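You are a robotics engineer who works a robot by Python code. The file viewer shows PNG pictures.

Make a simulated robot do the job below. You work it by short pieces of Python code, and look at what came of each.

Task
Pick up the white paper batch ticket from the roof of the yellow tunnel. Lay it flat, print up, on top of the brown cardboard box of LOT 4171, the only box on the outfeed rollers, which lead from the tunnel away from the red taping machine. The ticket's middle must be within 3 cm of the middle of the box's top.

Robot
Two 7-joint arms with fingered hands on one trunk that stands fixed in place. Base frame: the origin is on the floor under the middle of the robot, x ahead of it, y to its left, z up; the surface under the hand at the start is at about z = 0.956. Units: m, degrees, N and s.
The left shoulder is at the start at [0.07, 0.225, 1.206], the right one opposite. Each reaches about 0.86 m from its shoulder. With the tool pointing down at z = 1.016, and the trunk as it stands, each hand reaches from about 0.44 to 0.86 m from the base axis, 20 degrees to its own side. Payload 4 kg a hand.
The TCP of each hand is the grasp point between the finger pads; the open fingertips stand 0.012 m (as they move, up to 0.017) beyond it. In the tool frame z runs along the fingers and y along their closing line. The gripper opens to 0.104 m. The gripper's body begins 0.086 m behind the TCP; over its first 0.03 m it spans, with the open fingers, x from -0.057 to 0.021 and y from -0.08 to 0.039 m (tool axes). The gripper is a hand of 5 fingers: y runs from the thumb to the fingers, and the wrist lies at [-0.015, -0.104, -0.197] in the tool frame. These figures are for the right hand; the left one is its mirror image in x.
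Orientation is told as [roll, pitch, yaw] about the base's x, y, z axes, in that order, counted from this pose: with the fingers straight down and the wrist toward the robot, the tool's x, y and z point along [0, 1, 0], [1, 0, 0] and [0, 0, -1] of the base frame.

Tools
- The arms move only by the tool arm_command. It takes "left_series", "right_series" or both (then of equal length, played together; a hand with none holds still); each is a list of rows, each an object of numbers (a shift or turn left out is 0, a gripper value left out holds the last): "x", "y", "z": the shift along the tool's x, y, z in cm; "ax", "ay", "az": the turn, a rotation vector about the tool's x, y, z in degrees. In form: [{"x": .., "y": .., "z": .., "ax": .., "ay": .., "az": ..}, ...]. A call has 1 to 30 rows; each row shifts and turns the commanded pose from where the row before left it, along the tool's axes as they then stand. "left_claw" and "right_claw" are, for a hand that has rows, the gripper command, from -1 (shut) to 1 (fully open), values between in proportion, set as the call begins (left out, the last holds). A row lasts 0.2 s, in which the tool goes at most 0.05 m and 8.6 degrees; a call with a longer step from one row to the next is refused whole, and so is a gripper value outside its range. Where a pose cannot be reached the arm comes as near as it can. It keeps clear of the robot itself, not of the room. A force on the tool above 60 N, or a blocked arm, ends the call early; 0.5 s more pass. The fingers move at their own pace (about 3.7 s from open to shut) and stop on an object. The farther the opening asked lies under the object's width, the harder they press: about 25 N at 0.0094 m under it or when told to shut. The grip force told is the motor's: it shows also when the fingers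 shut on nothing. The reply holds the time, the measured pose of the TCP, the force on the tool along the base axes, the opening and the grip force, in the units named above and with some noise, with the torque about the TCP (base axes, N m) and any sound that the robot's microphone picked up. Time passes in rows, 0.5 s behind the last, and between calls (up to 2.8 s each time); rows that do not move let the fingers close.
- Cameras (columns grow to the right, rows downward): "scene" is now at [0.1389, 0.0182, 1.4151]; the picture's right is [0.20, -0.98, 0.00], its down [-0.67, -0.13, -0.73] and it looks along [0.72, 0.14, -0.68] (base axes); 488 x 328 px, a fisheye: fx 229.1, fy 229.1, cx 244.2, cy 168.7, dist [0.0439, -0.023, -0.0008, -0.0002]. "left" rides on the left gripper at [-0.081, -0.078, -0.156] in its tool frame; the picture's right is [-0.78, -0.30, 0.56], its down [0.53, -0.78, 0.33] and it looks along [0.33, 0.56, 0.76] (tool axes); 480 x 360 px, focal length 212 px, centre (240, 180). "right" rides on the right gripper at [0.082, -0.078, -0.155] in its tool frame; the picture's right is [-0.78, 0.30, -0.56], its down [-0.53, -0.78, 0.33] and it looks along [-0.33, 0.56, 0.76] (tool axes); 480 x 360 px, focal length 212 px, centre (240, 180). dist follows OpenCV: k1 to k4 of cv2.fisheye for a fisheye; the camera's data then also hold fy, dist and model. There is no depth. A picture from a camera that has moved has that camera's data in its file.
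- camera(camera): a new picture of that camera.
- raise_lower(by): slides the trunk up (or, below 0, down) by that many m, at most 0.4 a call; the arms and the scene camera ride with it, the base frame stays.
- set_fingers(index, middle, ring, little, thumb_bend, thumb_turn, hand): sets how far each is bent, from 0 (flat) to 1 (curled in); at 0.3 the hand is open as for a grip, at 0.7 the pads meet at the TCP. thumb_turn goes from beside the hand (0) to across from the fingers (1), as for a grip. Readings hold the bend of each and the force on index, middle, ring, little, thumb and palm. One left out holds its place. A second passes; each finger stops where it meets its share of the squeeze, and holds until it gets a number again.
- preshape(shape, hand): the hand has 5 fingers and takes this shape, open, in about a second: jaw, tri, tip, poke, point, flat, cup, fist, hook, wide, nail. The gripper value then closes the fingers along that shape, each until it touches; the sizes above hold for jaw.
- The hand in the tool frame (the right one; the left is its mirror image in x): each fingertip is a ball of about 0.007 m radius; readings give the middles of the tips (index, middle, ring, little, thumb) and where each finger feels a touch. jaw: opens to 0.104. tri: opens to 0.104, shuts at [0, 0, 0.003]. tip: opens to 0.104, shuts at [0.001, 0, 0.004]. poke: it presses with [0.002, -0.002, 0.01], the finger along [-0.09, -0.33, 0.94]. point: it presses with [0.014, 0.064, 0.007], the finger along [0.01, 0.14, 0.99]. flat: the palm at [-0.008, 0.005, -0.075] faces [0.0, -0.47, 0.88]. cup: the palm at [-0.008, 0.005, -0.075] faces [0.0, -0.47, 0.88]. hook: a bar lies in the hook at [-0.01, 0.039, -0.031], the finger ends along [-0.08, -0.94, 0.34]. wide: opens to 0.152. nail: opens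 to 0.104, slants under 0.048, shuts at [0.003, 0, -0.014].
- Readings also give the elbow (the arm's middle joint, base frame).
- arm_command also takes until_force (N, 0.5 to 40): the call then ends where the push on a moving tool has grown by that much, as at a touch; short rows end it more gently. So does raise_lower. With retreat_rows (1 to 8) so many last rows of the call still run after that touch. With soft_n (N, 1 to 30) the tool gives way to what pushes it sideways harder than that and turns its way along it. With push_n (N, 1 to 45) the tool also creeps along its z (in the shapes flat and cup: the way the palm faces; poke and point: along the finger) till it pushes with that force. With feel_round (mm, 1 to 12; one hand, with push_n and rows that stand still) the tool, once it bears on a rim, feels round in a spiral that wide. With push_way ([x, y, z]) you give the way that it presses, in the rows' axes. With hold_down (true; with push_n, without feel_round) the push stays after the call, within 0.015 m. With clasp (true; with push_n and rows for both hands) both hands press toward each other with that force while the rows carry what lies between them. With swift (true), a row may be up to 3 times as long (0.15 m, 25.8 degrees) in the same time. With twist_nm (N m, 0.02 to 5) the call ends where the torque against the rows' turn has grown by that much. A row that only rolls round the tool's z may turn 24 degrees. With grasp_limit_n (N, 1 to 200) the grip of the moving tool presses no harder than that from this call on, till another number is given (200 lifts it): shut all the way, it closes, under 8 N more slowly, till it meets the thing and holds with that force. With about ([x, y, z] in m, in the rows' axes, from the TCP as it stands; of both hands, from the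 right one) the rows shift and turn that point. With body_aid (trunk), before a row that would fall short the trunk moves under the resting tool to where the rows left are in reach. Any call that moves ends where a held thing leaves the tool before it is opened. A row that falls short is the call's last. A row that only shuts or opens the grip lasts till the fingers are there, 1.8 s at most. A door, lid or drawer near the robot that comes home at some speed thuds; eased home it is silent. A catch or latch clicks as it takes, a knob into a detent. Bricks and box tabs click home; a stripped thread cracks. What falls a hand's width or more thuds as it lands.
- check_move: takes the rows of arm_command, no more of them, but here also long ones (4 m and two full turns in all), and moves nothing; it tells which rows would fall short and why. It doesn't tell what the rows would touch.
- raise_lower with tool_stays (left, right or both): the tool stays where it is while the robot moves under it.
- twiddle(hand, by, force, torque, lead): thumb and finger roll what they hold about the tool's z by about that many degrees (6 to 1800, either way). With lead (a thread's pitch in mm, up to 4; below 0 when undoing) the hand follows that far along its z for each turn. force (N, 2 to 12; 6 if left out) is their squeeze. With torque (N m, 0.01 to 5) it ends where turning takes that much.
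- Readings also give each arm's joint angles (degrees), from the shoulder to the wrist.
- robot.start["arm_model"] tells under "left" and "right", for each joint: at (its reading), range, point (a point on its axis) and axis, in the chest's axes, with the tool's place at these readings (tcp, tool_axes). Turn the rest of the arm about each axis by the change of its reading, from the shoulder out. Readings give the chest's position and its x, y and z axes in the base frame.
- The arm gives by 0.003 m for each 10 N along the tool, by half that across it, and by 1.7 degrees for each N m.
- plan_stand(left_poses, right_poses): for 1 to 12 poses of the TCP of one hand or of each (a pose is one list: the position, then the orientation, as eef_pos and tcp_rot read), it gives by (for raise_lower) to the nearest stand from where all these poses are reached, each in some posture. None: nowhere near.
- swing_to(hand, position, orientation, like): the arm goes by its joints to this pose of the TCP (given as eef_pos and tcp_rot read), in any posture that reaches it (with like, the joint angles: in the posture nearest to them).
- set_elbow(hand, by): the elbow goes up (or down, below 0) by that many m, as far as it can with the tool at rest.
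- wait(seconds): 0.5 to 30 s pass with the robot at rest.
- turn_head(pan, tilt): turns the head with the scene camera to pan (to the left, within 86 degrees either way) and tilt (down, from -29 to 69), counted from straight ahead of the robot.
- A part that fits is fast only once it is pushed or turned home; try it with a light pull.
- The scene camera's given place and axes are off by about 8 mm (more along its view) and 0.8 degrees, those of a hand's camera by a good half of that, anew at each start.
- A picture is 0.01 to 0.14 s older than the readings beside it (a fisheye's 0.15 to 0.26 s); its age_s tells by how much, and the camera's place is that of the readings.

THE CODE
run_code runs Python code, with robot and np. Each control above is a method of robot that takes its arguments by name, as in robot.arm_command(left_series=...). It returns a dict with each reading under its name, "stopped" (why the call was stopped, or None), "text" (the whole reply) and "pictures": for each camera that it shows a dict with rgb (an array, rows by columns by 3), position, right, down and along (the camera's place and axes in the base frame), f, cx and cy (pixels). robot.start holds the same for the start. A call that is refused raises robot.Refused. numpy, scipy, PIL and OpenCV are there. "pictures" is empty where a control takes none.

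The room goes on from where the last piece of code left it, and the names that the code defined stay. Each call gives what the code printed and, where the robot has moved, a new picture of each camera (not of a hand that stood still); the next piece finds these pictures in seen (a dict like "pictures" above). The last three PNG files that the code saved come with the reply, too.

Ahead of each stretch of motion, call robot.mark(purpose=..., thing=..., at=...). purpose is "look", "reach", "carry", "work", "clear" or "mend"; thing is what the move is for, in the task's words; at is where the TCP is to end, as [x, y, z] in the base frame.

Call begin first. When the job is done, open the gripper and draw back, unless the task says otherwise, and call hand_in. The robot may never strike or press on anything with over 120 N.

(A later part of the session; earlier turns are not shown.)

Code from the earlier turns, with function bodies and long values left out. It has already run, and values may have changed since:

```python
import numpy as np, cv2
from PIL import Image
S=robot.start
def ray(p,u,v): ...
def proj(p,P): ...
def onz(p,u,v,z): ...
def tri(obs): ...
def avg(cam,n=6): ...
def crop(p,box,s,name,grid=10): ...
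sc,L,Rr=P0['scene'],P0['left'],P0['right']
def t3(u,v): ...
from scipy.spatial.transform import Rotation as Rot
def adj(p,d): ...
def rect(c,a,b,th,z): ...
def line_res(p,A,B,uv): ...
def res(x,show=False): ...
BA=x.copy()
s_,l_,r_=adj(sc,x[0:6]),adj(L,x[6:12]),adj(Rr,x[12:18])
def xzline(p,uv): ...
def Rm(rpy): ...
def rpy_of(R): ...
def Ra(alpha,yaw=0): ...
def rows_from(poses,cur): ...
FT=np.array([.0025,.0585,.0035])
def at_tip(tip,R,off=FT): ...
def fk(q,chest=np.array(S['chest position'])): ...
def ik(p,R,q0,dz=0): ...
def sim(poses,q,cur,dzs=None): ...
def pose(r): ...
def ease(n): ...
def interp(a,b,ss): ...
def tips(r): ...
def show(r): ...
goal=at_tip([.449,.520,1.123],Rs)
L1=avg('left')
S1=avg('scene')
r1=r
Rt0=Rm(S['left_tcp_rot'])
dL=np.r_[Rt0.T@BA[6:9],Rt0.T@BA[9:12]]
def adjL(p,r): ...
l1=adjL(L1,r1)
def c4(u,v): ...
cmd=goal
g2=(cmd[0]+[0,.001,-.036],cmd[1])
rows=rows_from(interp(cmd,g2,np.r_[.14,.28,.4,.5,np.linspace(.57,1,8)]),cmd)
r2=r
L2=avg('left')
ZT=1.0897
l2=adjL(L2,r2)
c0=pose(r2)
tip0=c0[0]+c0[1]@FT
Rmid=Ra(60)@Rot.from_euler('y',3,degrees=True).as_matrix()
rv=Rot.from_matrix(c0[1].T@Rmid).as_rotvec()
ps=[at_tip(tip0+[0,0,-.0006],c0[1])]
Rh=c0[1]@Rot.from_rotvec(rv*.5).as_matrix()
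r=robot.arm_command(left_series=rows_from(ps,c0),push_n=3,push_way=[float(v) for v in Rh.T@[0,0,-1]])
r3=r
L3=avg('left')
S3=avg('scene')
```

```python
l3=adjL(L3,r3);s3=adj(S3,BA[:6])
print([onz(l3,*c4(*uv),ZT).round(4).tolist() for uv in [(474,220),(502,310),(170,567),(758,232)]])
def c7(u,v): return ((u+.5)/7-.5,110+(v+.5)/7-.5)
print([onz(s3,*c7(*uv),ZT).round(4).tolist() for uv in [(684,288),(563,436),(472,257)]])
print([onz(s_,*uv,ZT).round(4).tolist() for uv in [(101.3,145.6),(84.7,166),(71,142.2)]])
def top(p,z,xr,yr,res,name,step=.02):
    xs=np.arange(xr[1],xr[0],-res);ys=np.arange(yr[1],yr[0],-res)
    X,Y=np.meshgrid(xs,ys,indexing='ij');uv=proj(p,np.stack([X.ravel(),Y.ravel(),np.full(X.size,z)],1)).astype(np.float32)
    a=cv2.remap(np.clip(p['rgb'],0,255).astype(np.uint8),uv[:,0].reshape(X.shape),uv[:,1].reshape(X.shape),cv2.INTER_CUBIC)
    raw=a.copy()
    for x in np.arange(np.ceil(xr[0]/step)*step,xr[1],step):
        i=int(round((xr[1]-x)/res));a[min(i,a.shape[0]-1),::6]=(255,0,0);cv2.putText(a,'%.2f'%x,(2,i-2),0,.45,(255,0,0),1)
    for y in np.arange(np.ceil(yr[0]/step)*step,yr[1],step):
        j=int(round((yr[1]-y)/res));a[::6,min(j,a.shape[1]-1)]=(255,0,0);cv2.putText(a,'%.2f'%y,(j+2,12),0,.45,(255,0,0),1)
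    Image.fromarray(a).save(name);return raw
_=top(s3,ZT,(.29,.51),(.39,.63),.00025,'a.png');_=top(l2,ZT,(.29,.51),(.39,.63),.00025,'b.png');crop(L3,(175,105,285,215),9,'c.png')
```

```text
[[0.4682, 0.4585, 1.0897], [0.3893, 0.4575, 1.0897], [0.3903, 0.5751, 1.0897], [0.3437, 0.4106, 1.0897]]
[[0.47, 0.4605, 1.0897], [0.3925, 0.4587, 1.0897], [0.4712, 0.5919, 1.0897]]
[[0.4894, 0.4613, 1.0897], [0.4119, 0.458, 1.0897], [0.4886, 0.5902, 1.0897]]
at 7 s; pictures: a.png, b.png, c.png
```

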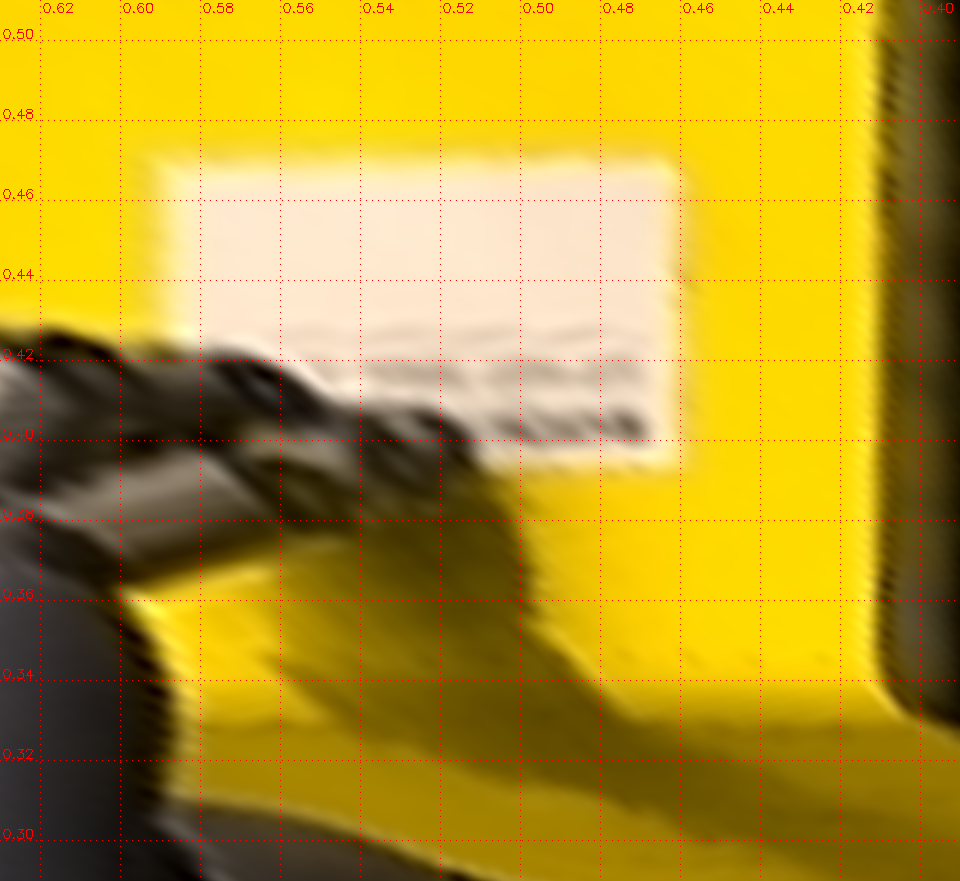

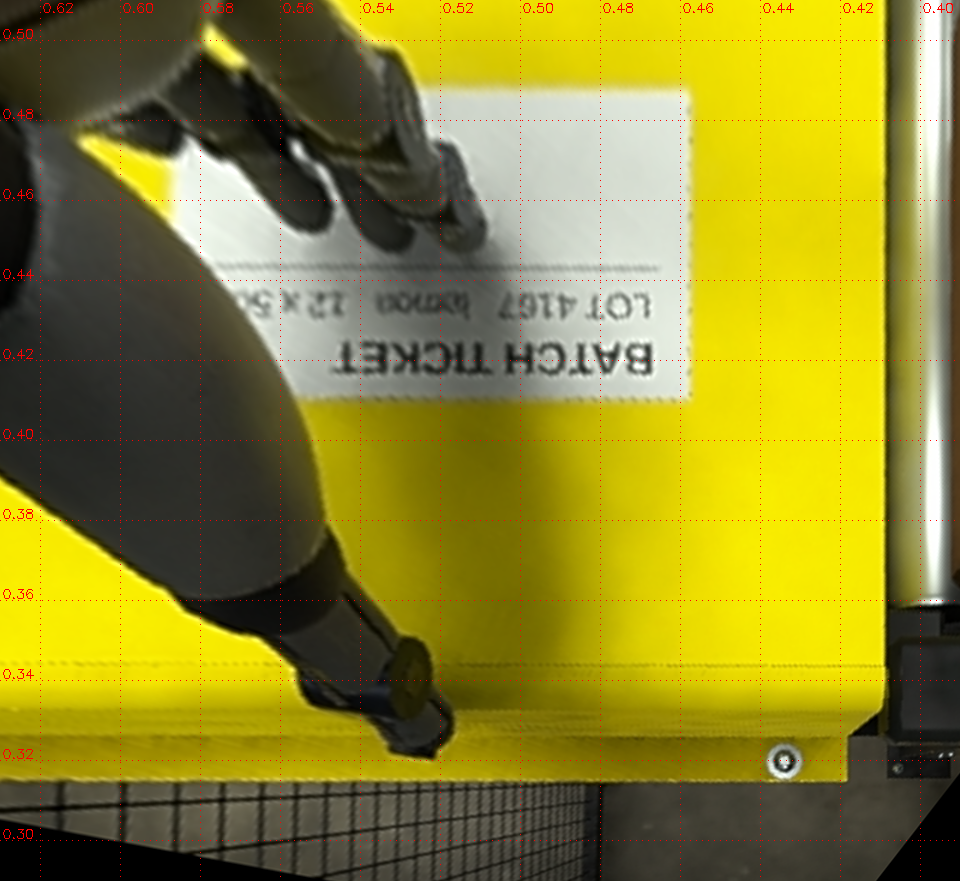

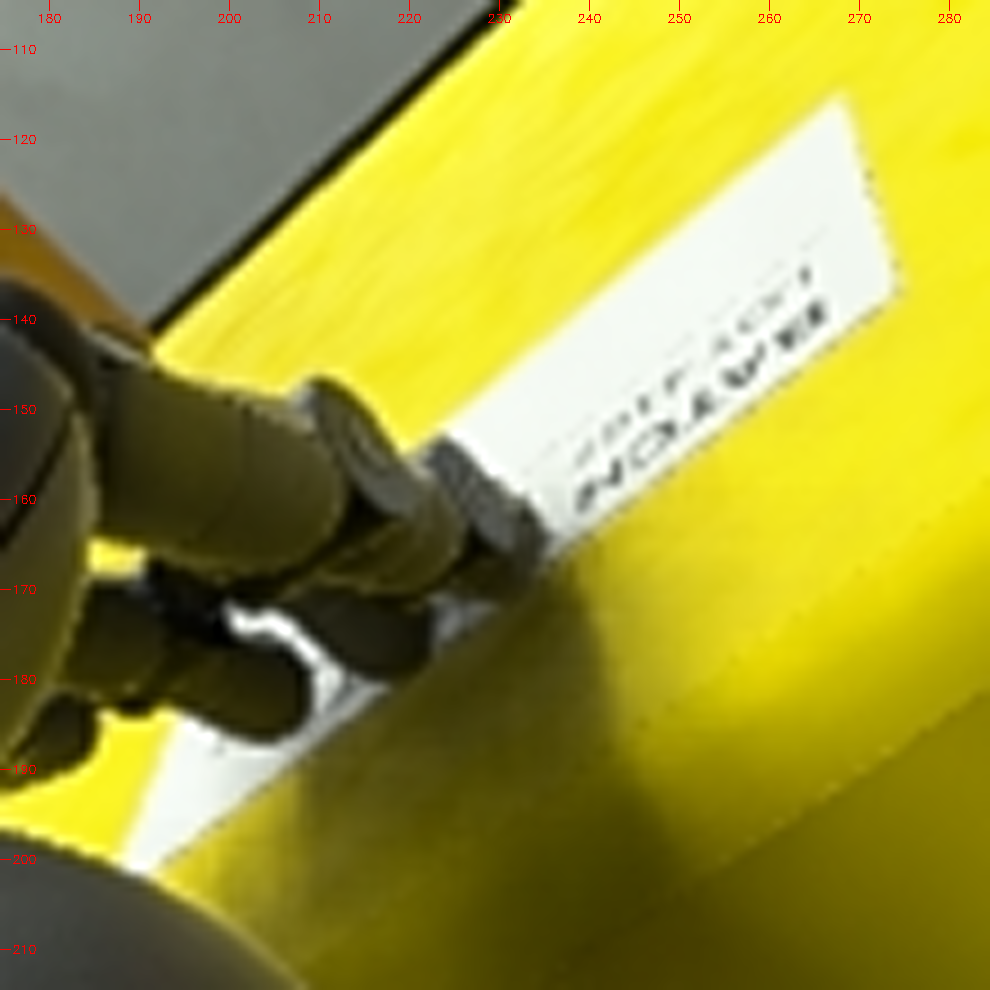

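```python
c0=pose(r3)
end=c0[0]+[.050,-.004,0.0003]
robot.mark(purpose='mend',thing='white paper batch ticket',at=[float(v) for v in end])
r=robot.set_fingers(hand='left',thumb_bend=0.05,ring=0.33);show(r)
assert tips(r)[4,0]+.05<.315
ps=[(c0[0]+d,c0[1]) for d in np.array([[0,0,.008],[.014,-.001,.014],[.036,-.003,.014],[.049,-.004,.008],[.05,-.004,.003],[.05,-.004,.0003]])]
r=robot.arm_command(left_series=rows_from(ps,c0));show(r);r4=r
L4=avg('left');S4=avg('scene');_=top(adj(S4,BA[:6]),ZT,(.29,.51),(.39,.63),.00025,'a.png')
```

```text
t: 8.0
left_eef_pos: [0.3419, 0.5165, 1.0688]
left_tcp_rot: [3.4, -29.8, 0.1]
left_ft_force: [0.8, -0.3, 2.4]
left_mean force: [0.56, -0.01, 1.93]
left_ft_torque: [0.03, -0.11, 0.07]
left_width: 0.1218
left_grasp_force: 1.2
left_shape: fingers
left_bend: [0.31, 0.3, 0.33, 0.3, 0.0, 1.0]
left_finger forces: [0.8, 1.2, 0.0, 0.0, 0.0, 0.0]
left_fingertips: [[-0.0058, 0.0595, 0.0017], [0.0106, 0.0597, 0.0045], [0.0275, 0.0569, 0.0002], [0.0435, 0.057, -0.0184], [0.0023, -0.0771, -0.0069]]
left_touch: [[-0.0065, 0.0561, 0.0071], [0.0112, 0.0571, 0.0088], -, -, -]
left_joint angles: [-27.3, 33.9, 72.3, 130.2, 76.7, -71.9, -16.0]
left_elbow: [-0.0427, 0.4254, 0.9699]
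right_eef_pos: [0.4358, 0.067, 1.3099]
trunk travel left (down, up): [-0.701, 0.239]
chest position: [-0.0, 0.0008, 1.2069]
chest axes: [[1.0, 0.0, 0.0], [0.0, 1.0, 0.0], [0.0, 0.0, 1.0]]
head pan, tilt: [11.3, 43.1]
stopped: None
tips [[0.3946, 0.5109, 1.0966], [0.3956, 0.5274, 1.0951], [0.3905, 0.544, 1.0983], [0.3809, 0.5589, 1.1153], [0.2715, 0.5183, 1.0366]]
Traceback (most recent call last):
  File "code13", line 6, in <module>
    assert tips(r)[4,0]+.05<.315
           ^^^^^^^^^^^^^^^^^^^^^
AssertionError
at 8 s; pictures: scene, left
```

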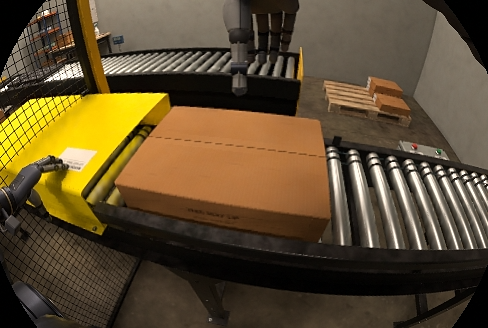

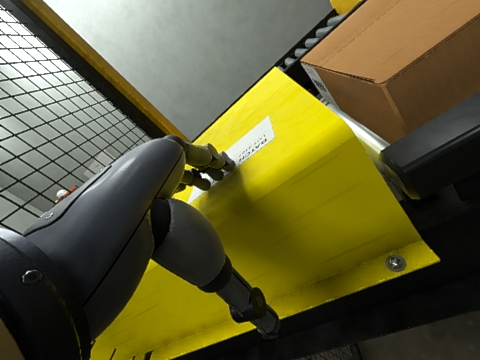

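```python
c0=pose(r)
end=c0[0]+[.044,.001,0]
robot.mark(purpose='mend',thing='white paper batch ticket',at=[float(v) for v in end])
ps=[(c0[0]+d,c0[1]) for d in np.array([[0,0,.008],[.012,0,.014],[.032,.001,.014],[.043,.001,.008],[.044,.001,.003],[.044,.001,0]])]
r=robot.arm_command(left_series=rows_from(ps,c0));show(r);r4=r
S4=avg('scene');_=top(adj(S4,BA[:6]),ZT,(.29,.51),(.39,.63),.00025,'a.png')
assert sum(r['left_finger forces'][:3])>1 and r['left_finger forces'][4]<.5
c0=pose(r4); ps=interp(c0,(c0[0]+[-.035,0,0],c0[1]),np.r_[.06,.18,.33,.5,.67,.82,.94,1])
robot.mark(purpose='work',thing='white paper batch ticket',at=[float(v) for v in ps[-1][0]])
r=robot.arm_command(left_series=rows_from(ps,c0),push_n=2.5,push_way=[float(v) for v in c0[1].T@[0,0,-1]]);show(r);r5=r
L5=avg('left');S5=avg('scene');_=top(adj(S5,BA[:6]),ZT,(.29,.51),(.39,.63),.00025,'b.png');_=top(adjL(L5,r5),ZT,(.29,.51),(.39,.63),.00025,'c.png')
```

```text
t: 9.7
left_eef_pos: [0.3868, 0.5166, 1.0697]
left_tcp_rot: [3.4, -29.9, 0.0]
left_ft_force: [-0.1, 0.9, 2.1]
left_ft_torque: [0.01, -0.12, 0.01]
left_width: 0.1216
left_grasp_force: 0.2
left_shape: fingers
left_bend: [0.3, 0.3, 0.33, 0.3, 0.0, 1.0]
left_finger forces: [1.2, 1.2, 0.0, 0.1, 0.1, 0.0]
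left_fingertips: [[-0.0057, 0.0595, 0.0027], [0.0114, 0.0591, 0.0041], [0.0275, 0.0569, 0.0002], [0.0435, 0.057, -0.0184], [0.0023, -0.0771, -0.0069]]
left_touch: [[-0.0064, 0.056, 0.0077], [0.0105, 0.0559, 0.0088], -, -, -]
left_joint angles: [-24.3, 39.4, 63.8, 127.0, 70.8, -67.7, -11.5]
left_elbow: [-0.0213, 0.4477, 0.9798]
right_eef_pos: [0.4354, 0.0669, 1.3101]
left joints allow a turn about the tool's z of: [190.0, -80.0]
trunk travel left (down, up): [-0.701, 0.239]
chest position: [-0.0003, 0.0007, 1.2069]
chest axes: [[1.0, 0.0, 0.0003], [0.0, 1.0, 0.0001], [-0.0003, -0.0001, 1.0]]
head pan, tilt: [11.3, 43.1]
stopped: None
tips [[0.4399, 0.5111, 1.0967], [0.4397, 0.5282, 1.0962], [0.4354, 0.5441, 1.0993], [0.4258, 0.5589, 1.1163], [0.3165, 0.5185, 1.0374]]
t: 11.6
left_eef_pos: [0.3513, 0.5183, 1.069]
left_tcp_rot: [3.4, -29.8, 0.0]
left_ft_force: [0.5, -0.8, 2.1]
left_ft_torque: [0.01, -0.09, -0.01]
left_width: 0.1208
left_grasp_force: 1.0
left_shape: fingers
left_bend: [0.3, 0.3, 0.33, 0.3, 0.0, 1.0]
left_finger forces: [1.6, 0.7, 0.0, 0.0, 0.0, 0.0]
left_fingertips: [[-0.0057, 0.0595, 0.0027], [0.011, 0.059, 0.0028], [0.0275, 0.0569, 0.0002], [0.0435, 0.057, -0.0184], [0.0023, -0.0771, -0.0069]]
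left_touch: [[-0.0067, 0.0566, 0.0081], [0.0108, 0.0561, 0.0093], -, -, -]
left_joint angles: [-27.1, 35.1, 70.7, 129.5, 75.6, -70.8, -15.1]
left_elbow: [-0.043, 0.431, 0.9712]
right_eef_pos: [0.4356, 0.0669, 1.3099]
left joints allow a turn about the tool's z of: [180.0, -80.0]
trunk travel left (down, up): [-0.701, 0.239]
chest position: [-0.0001, 0.0007, 1.2069]
chest axes: [[1.0, 0.0, 0.0001], [0.0, 1.0, 0.0001], [-0.0001, -0.0001, 1.0]]
head pan, tilt: [11.3, 43.1]
stopped: None
tips [[0.4044, 0.5128, 1.0959], [0.4036, 0.5294, 1.0965], [0.4, 0.5458, 1.0985], [0.3904, 0.5606, 1.1155], [0.2809, 0.5202, 1.0368]]
at 12 s; pictures: scene, left, a.png, b.png, c.png
```

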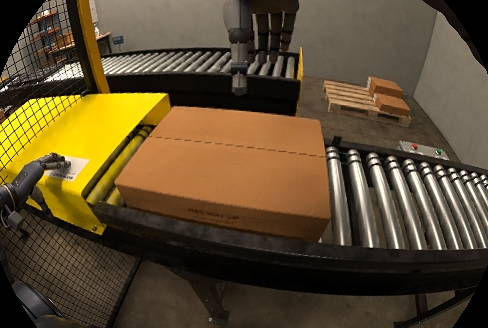

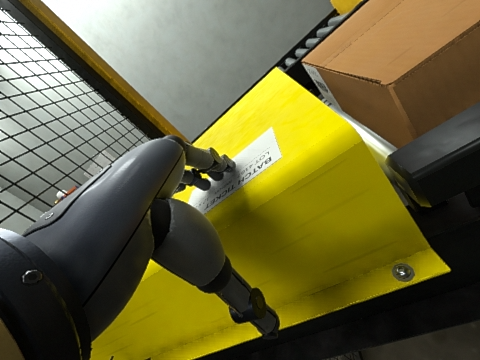

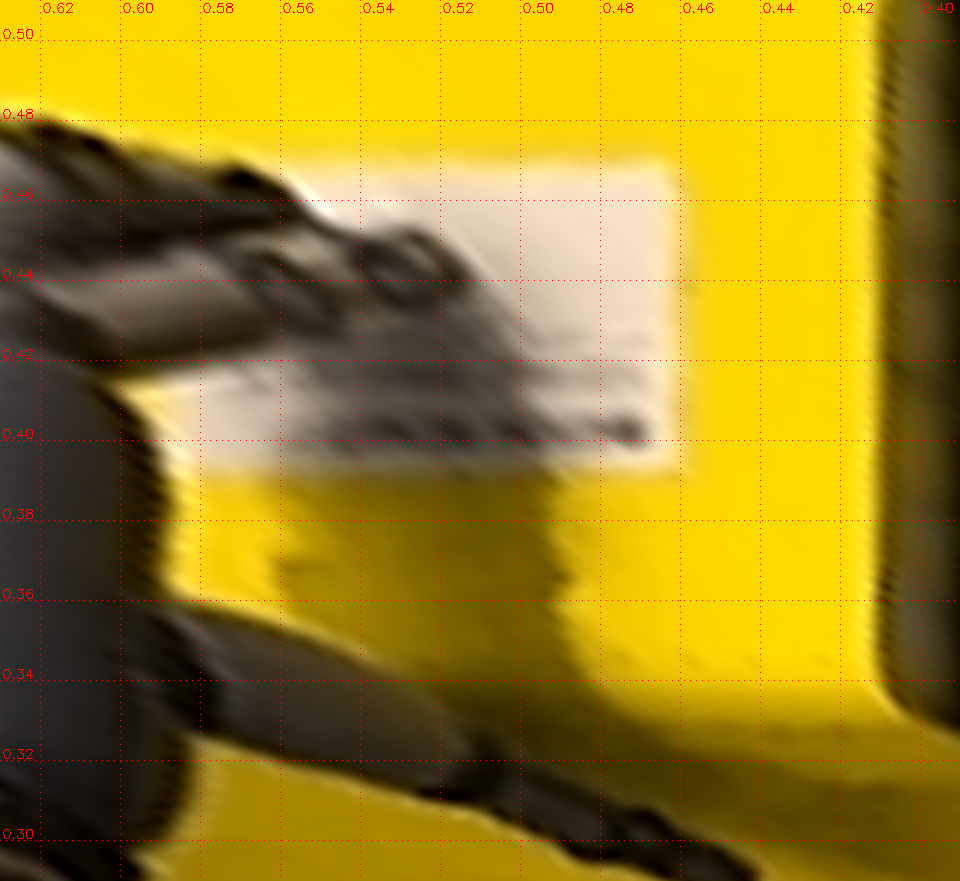

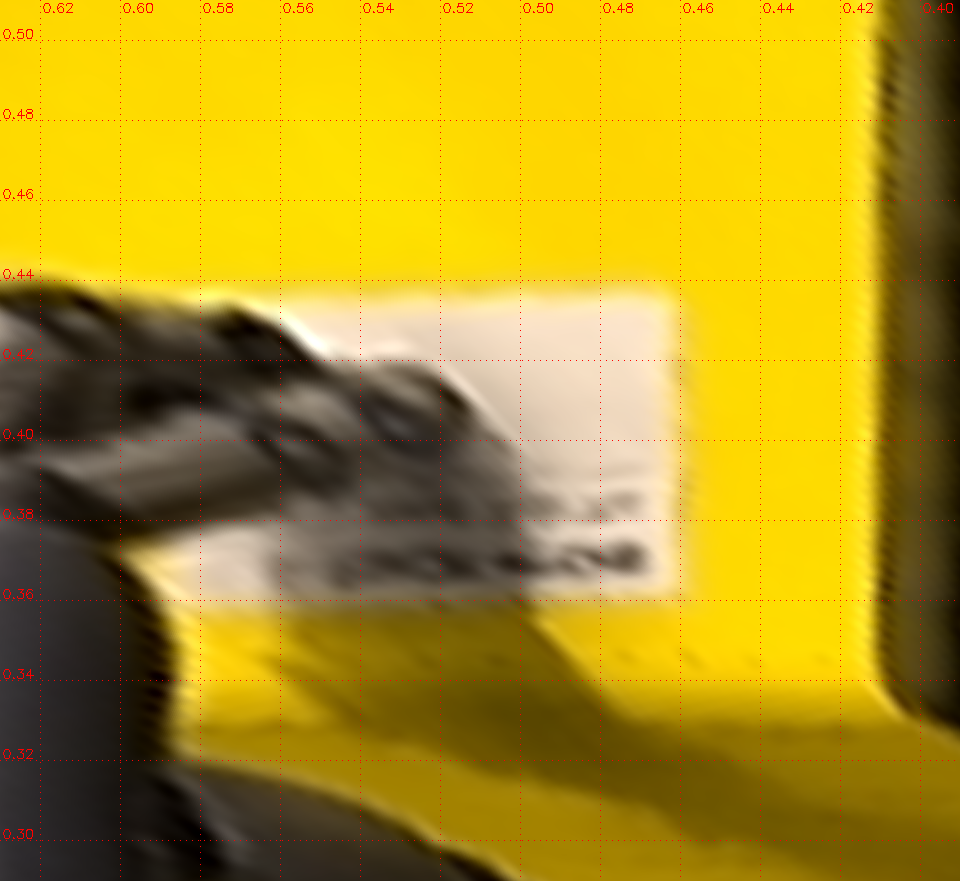

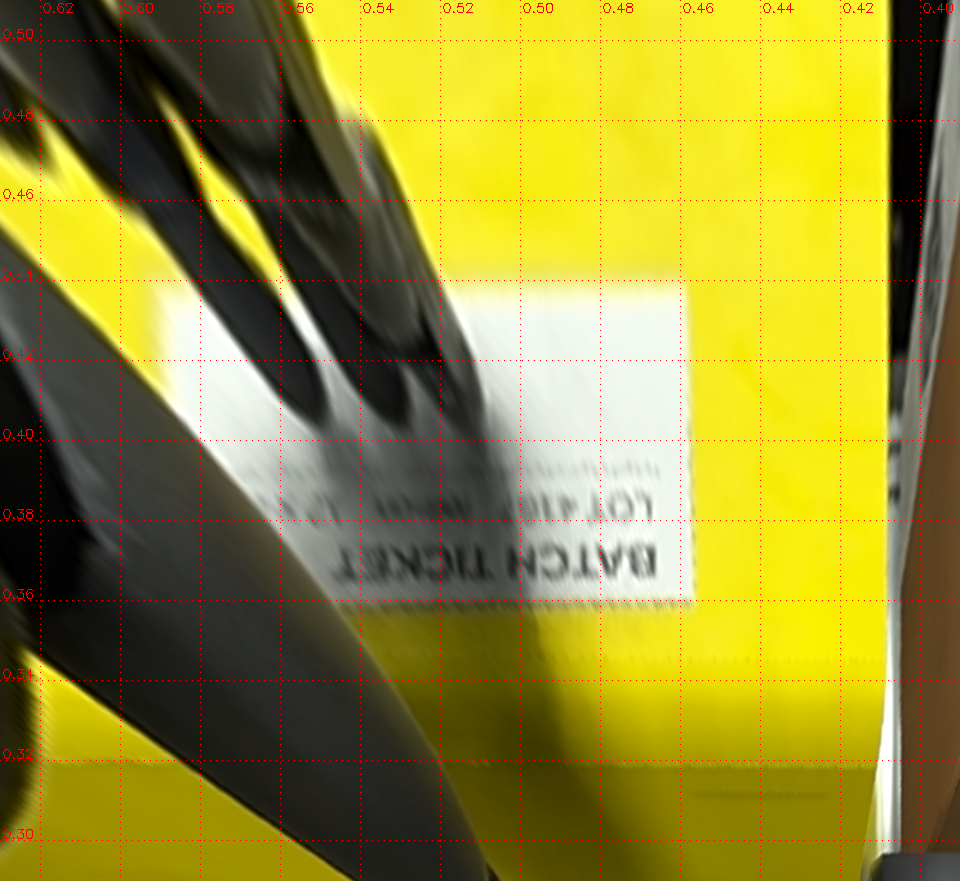

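```python
c0=pose(r5); ps=interp(c0,(c0[0]+[-.048,0,0],c0[1]),np.r_[.05,.14,.26,.38,.5,.62,.74,.86,.95,1])
robot.mark(purpose='work',thing='white paper batch ticket',at=[float(v) for v in ps[-1][0]])
r=robot.arm_command(left_series=rows_from(ps,c0),push_n=2.5,push_way=[float(v) for v in c0[1].T@[0,0,-1]]);show(r);r6=r
L6=avg('left');S6=avg('scene');_=top(adj(S6,BA[:6]),ZT,(.27,.45),(.39,.63),.00025,'b.png');_=top(adjL(L6,r6),ZT,(.27,.45),(.39,.63),.00025,'c.png');crop(L6,(150,60,450,360),4,'a.png',20)
```

```text
t: 13.9
left_eef_pos: [0.3042, 0.517, 1.0701]
left_tcp_rot: [3.4, -29.9, 0.0]
left_ft_force: [1.3, 0.7, 3.0]
left_ft_torque: [0.02, -0.13, 0.0]
left_width: 0.1197
left_grasp_force: 1.6
left_shape: fingers
left_bend: [0.3, 0.3, 0.33, 0.3, 0.0, 1.0]
left_finger forces: [2.6, 0.3, 0.0, 0.0, 0.0, 0.0]
left_fingertips: [[-0.0065, 0.0575, 0.0017], [0.0107, 0.0587, 0.0046], [0.0275, 0.0569, 0.0002], [0.0435, 0.057, -0.0184], [0.0023, -0.0771, -0.0069]]
left_touch: [[-0.0066, 0.054, 0.0078], [0.0105, 0.0554, 0.0095], -, -, -]
left_joint angles: [-30.1, 29.5, 79.8, 131.7, 82.7, -74.8, -20.1]
left_elbow: [-0.0676, 0.4041, 0.9657]
right_eef_pos: [0.4357, 0.0668, 1.3099]
left joints allow a turn about the tool's z of: [160.0, -30.0]
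trunk travel left (down, up): [-0.701, 0.239]
chest position: [-0.0, 0.0006, 1.2069]
chest axes: [[1.0, 0.0, 0.0], [0.0, 1.0, 0.0002], [0.0, -0.0002, 1.0]]
head pan, tilt: [11.3, 43.1]
stopped: None
tips [[0.3551, 0.5106, 1.097], [0.3571, 0.528, 1.0959], [0.3528, 0.5445, 1.0997], [0.3432, 0.5593, 1.1167], [0.2339, 0.5189, 1.0378]]
at 14 s; pictures: scene, left, b.png, c.png, a.png
```

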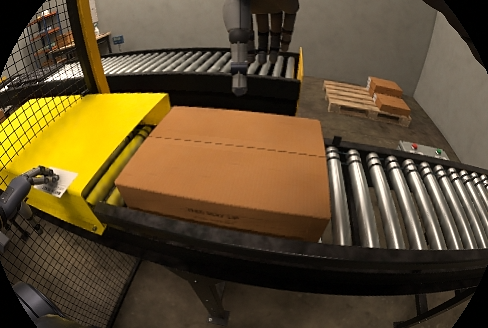

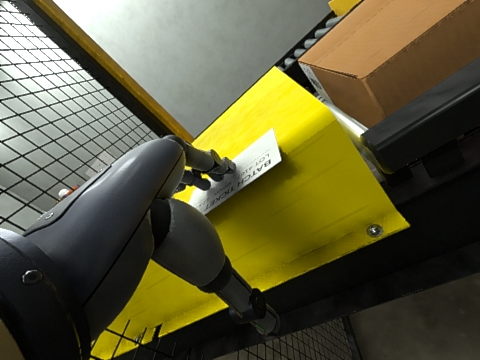

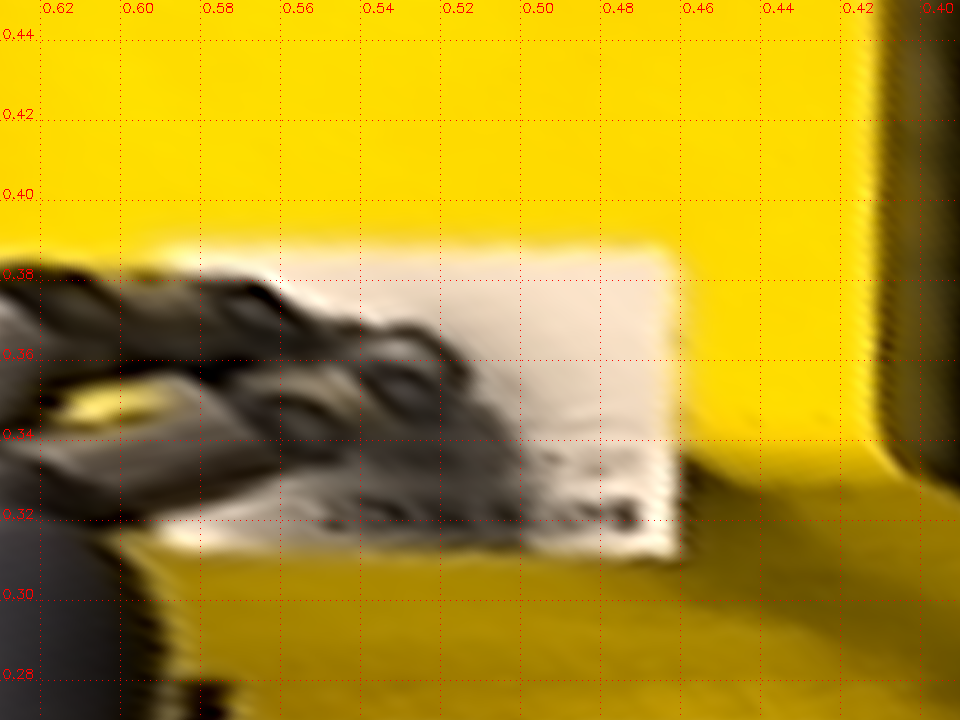

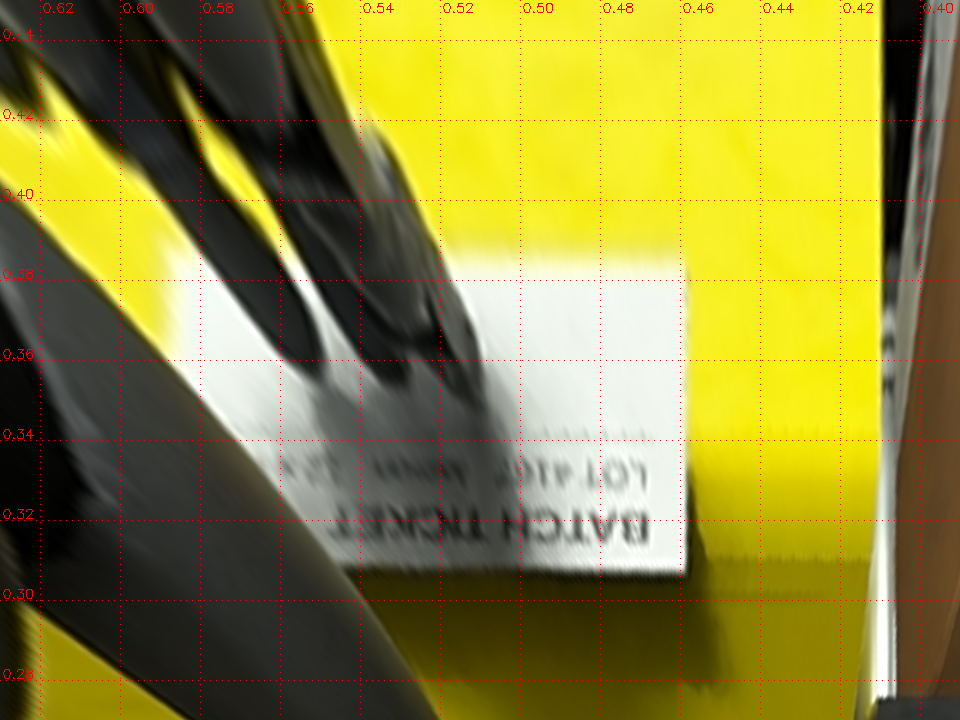

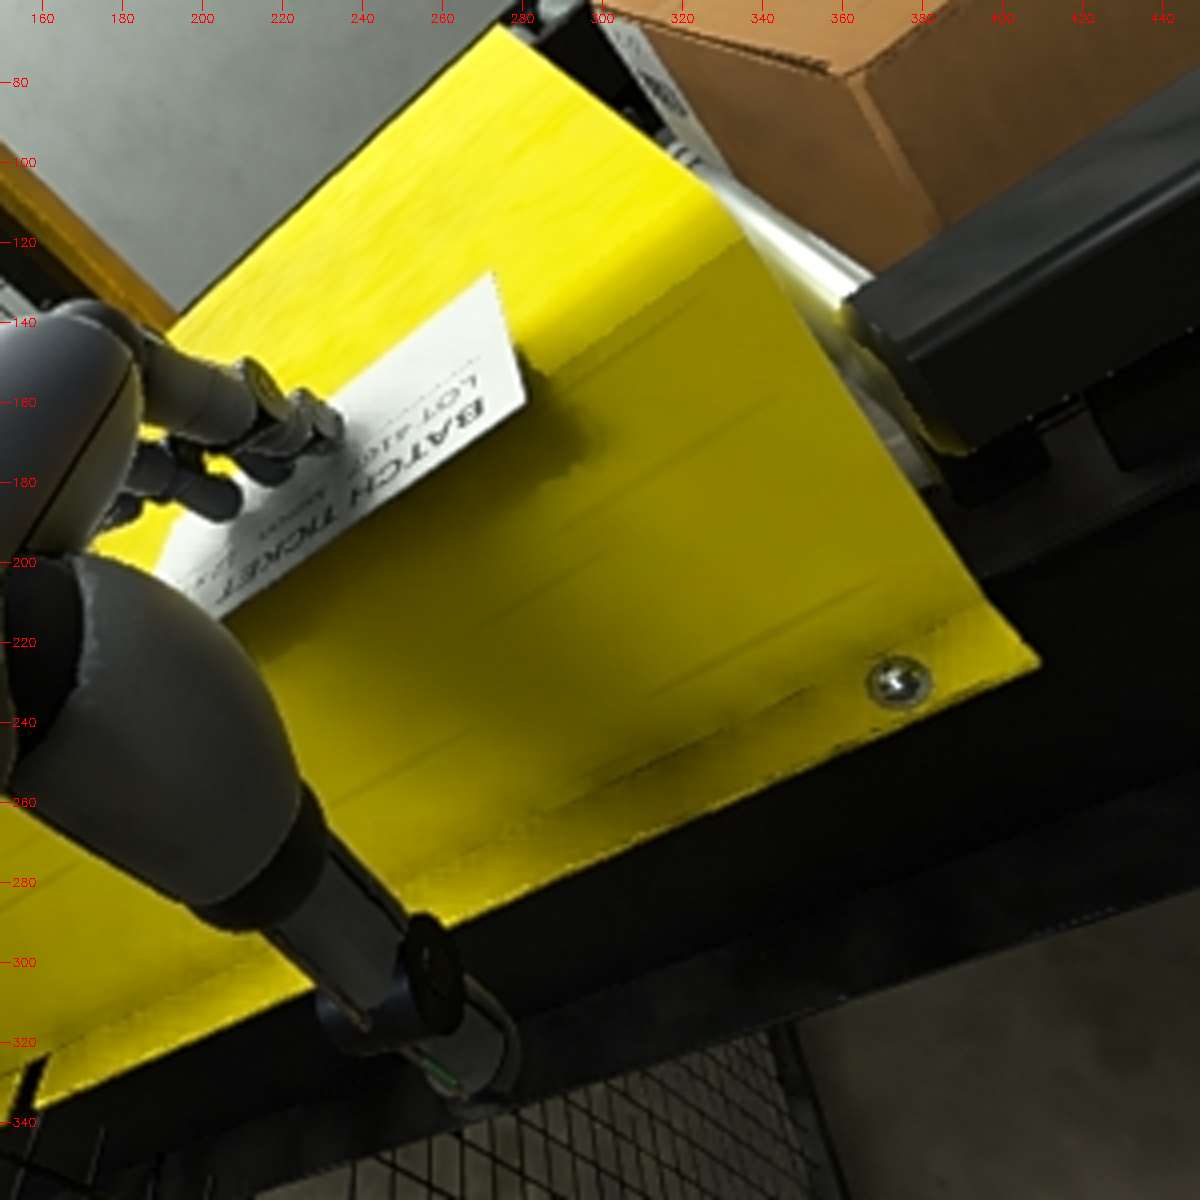

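```python
c0=pose(r6)
up=(c0[0]+[.002,0,.008],c0[1]); mid=(np.array([.303,.520,1.086]),Ra(36)); G=(np.array([.3165,.523,1.0895]),Ra(12))
ps1=[up]+interp(up,mid,[.15,.42,.72,.92,1])
ps2=interp(mid,G,ease(12))
c=robot.check_move(left_series=rows_from(ps1+ps2,c0))['text'];print(c)
assert 'every row' in c
robot.mark(purpose='reach',thing='white paper batch ticket',at=[.320,.523,1.0895])
r=robot.arm_command(left_series=rows_from(ps1,c0));print(r['stopped'],tips(r))
r=robot.preshape(shape='tri',hand='left');show(r)
S7=avg('scene',3);_=top(adj(S7,BA[:6]),ZT,(.27,.45),(.39,.63),.00025,'b.png')
r=robot.arm_command(left_series=rows_from(ps2,mid),left_claw=-.5);show(r);r8=r
L8=avg('left');S8=avg('scene');crop(L8,(170,130,320,280),7,'a.png');crop(S8,(0,150,110,240),9,'c.png')
```

```text
every row is in reach
left fingertips at the last pose, as now bent (base frame): [[0.331, 0.517, 1.144], [0.332, 0.534, 1.146], [0.328, 0.55, 1.143], [0.309, 0.566, 1.148], [0.293, 0.524, 1.015]]
None [[0.3376 0.514  1.1257]
 [0.3392 0.5307 1.1285]
 [0.3356 0.5479 1.1301]
 [0.3213 0.5638 1.1409]
 [0.2516 0.5223 1.0259]]
t: 16.5
left_eef_pos: [0.3024, 0.52, 1.0841]
left_tcp_rot: [-0.2, -53.8, 0.1]
left_ft_force: [-0.3, 0.1, -1.3]
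left_ft_torque: [0.01, 0.02, 0.02]
left_width: 0.0967
left_grasp_force: 0.1
left_shape: tri
left_bend: [0.33, 0.3, 0.94, 0.92, 0.34, 0.97]
left_finger forces: [0.0, 0.1, 0.0, 0.1, 0.0, 0.0]
left_fingertips: [[-0.0077, 0.0546, 0.0039], [0.0089, 0.0587, 0.0035], [0.0252, -0.0072, -0.0528], [0.0358, -0.009, -0.0552], [-0.0009, -0.0603, 0.0015]]
left_joint angles: [-19.4, 15.6, 81.8, 126.7, 98.3, -67.7, -40.6]
left_elbow: [-0.0291, 0.3329, 0.9104]
right_eef_pos: [0.4359, 0.0672, 1.3098]
trunk travel left (down, up): [-0.701, 0.239]
chest position: [0.0001, 0.001, 1.2069]
chest axes: [[1.0, 0.0, -0.0001], [0.0, 1.0, -0.0002], [0.0001, 0.0002, 1.0]]
head pan, tilt: [11.3, 43.1]
stopped: None
tips [[0.3378, 0.5123, 1.1259], [0.3399, 0.529, 1.1294], [0.2556, 0.5453, 1.1094], [0.2526, 0.5559, 1.1094], [0.268, 0.519, 1.0346]]
t: 20.4
left_eef_pos: [0.316, 0.5235, 1.0875]
left_tcp_rot: [-0.4, -77.5, 0.5]
left_ft_force: [-0.5, -0.1, 1.3]
left_ft_torque: [0.03, 0.0, -0.02]
left_width: 0.0267
left_grasp_force: 0.0
left_shape: tri
left_bend: [0.59, 0.6, 0.95, 0.96, 0.59, 1.0]
left_finger forces: [0.0, 0.0, 0.1, 0.0, 0.0, 0.0]
left_fingertips: [[-0.0092, 0.0198, 0.0043], [0.0088, 0.0199, 0.0035], [0.0251, -0.0072, -0.0549], [0.0368, -0.0087, -0.062], [0.0005, -0.0212, 0.0019]]
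left_joint angles: [-5.1, 4.6, 81.2, 118.8, 112.2, -67.0, -63.4]
left_elbow: [0.0442, 0.2661, 0.8806]
right_eef_pos: [0.4359, 0.0672, 1.3098]
left joints allow a turn about the tool's z of: [150.0, -70.0]
trunk travel left (down, up): [-0.701, 0.239]
chest position: [0.0002, 0.001, 1.2069]
chest axes: [[1.0, 0.0, -0.0002], [0.0, 1.0, -0.0002], [0.0002, 0.0002, 1.0]]
head pan, tilt: [11.3, 43.1]
stopped: None
tips [[0.3245, 0.5143, 1.1059], [0.3237, 0.5323, 1.1062], [0.2608, 0.5485, 1.0923], [0.2535, 0.5602, 1.0924], [0.3133, 0.524, 1.0664]]
at 20 s; pictures: scene, left, b.png, a.png, c.png
```

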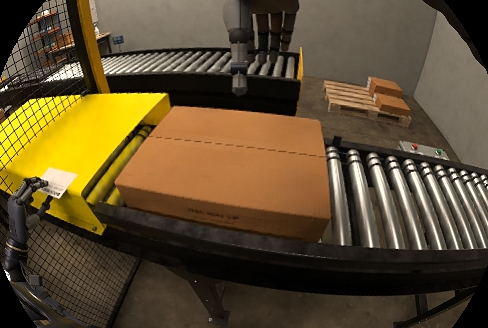

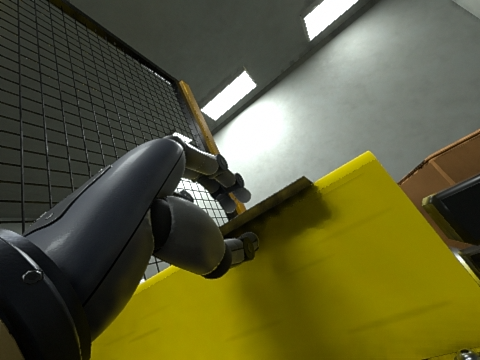

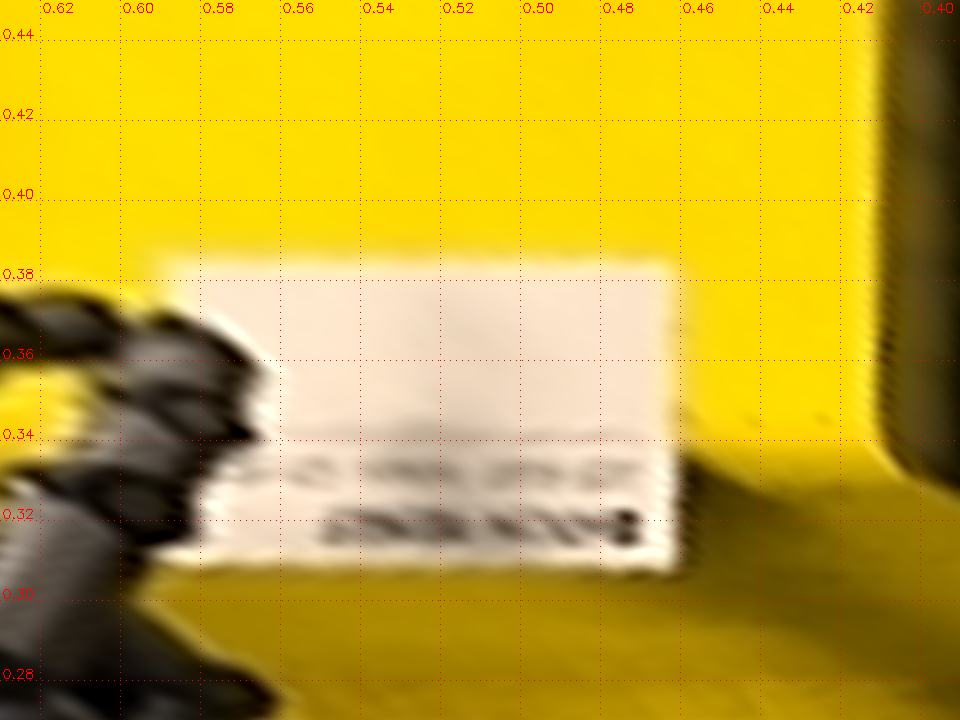

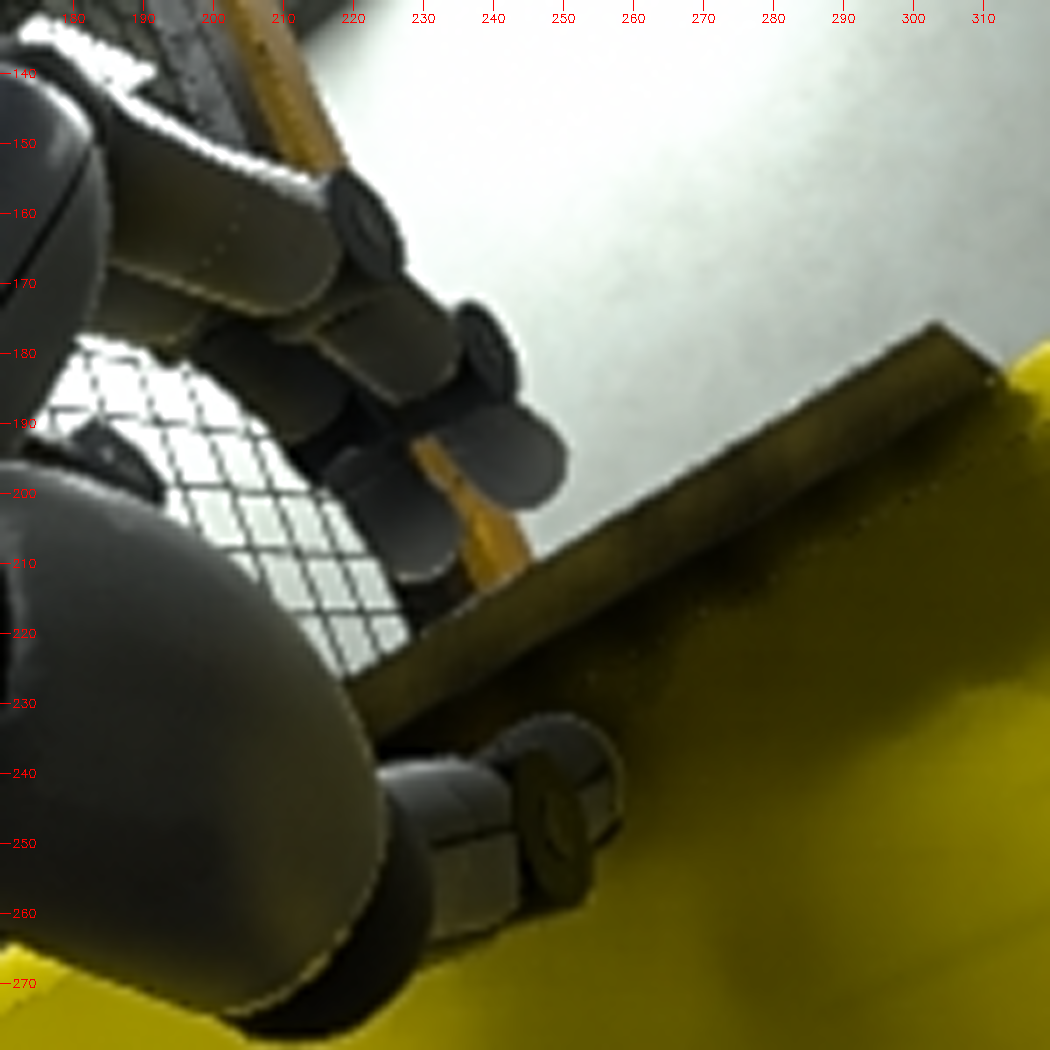

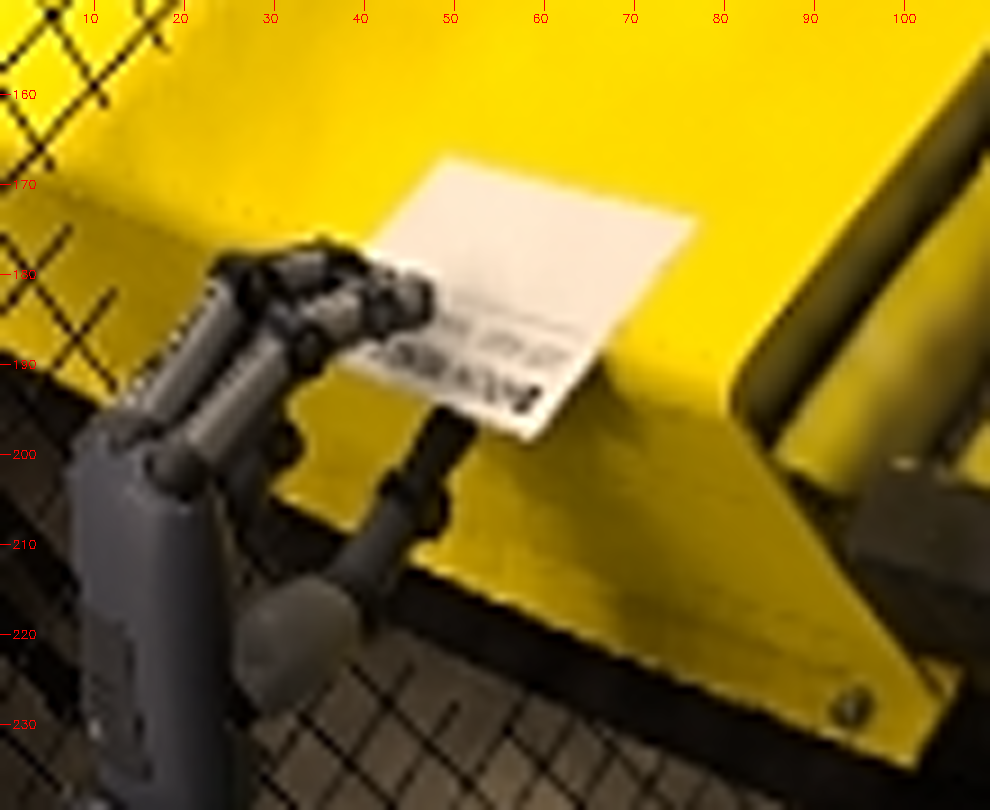

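```python
c0=pose(r8); G=(np.array([.3195,.5235,1.0898]),Ra(9))
ps=interp(c0,G,[.5,1,1,1,1,1,1,1])
r=robot.arm_command(left_series=rows_from(ps,c0),left_claw=-1,grasp_limit_n=8);show(r);r9=r
L9=avg('left');S9=avg('scene');crop(L9,(170,130,320,280),7,'a.png');crop(S9,(0,150,110,240),9,'c.png')
```

```text
t: 22.5
left_eef_pos: [0.3196, 0.5234, 1.0913]
left_tcp_rot: [-1.1, -81.4, 0.8]
left_ft_force: [-0.2, -0.2, 0.8]
left_mean force: [0.14, -0.18, 0.42]
left_ft_torque: [-0.03, -0.04, 0.0]
left_width: 0.0002
left_grasp_force: 7.7
left_shape: tri
left_bend: [0.7, 0.71, 0.99, 1.0, 0.69, 1.0]
left_finger forces: [6.1, 1.9, 0.0, 0.0, 6.8, 0.0]
left_fingertips: [[-0.0102, 0.003, 0.0043], [0.009, 0.004, 0.0031], [0.0247, -0.0067, -0.0611], [0.0356, -0.009, -0.067], [-0.0001, -0.0079, 0.0018]]
left_touch: [[-0.0101, -0.0013, 0.0052], [0.0088, -0.0025, 0.0037], -, -, [-0.0001, -0.0027, 0.0017]]
left_joint angles: [-2.6, 3.7, 81.1, 117.1, 114.6, -67.7, -66.4]
left_elbow: [0.0588, 0.2655, 0.8781]
right_eef_pos: [0.4358, 0.067, 1.3098]
left joints allow a turn about the tool's z of: [150.0, -80.0]
trunk travel left (down, up): [-0.701, 0.239]
chest position: [0.0001, 0.0008, 1.2069]
chest axes: [[1.0, 0.0, 0.0], [0.0, 1.0, 0.0], [0.0, 0.0, 1.0]]
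head pan, tilt: [11.3, 43.1]
stopped: None
tips [[0.3242, 0.5132, 1.0937], [0.3233, 0.5324, 1.0948], [0.2583, 0.5484, 1.0937], [0.2522, 0.5593, 1.0923], [0.3202, 0.5233, 1.0832]]
at 22 s; pictures: scene, left, a.png, c.png
```

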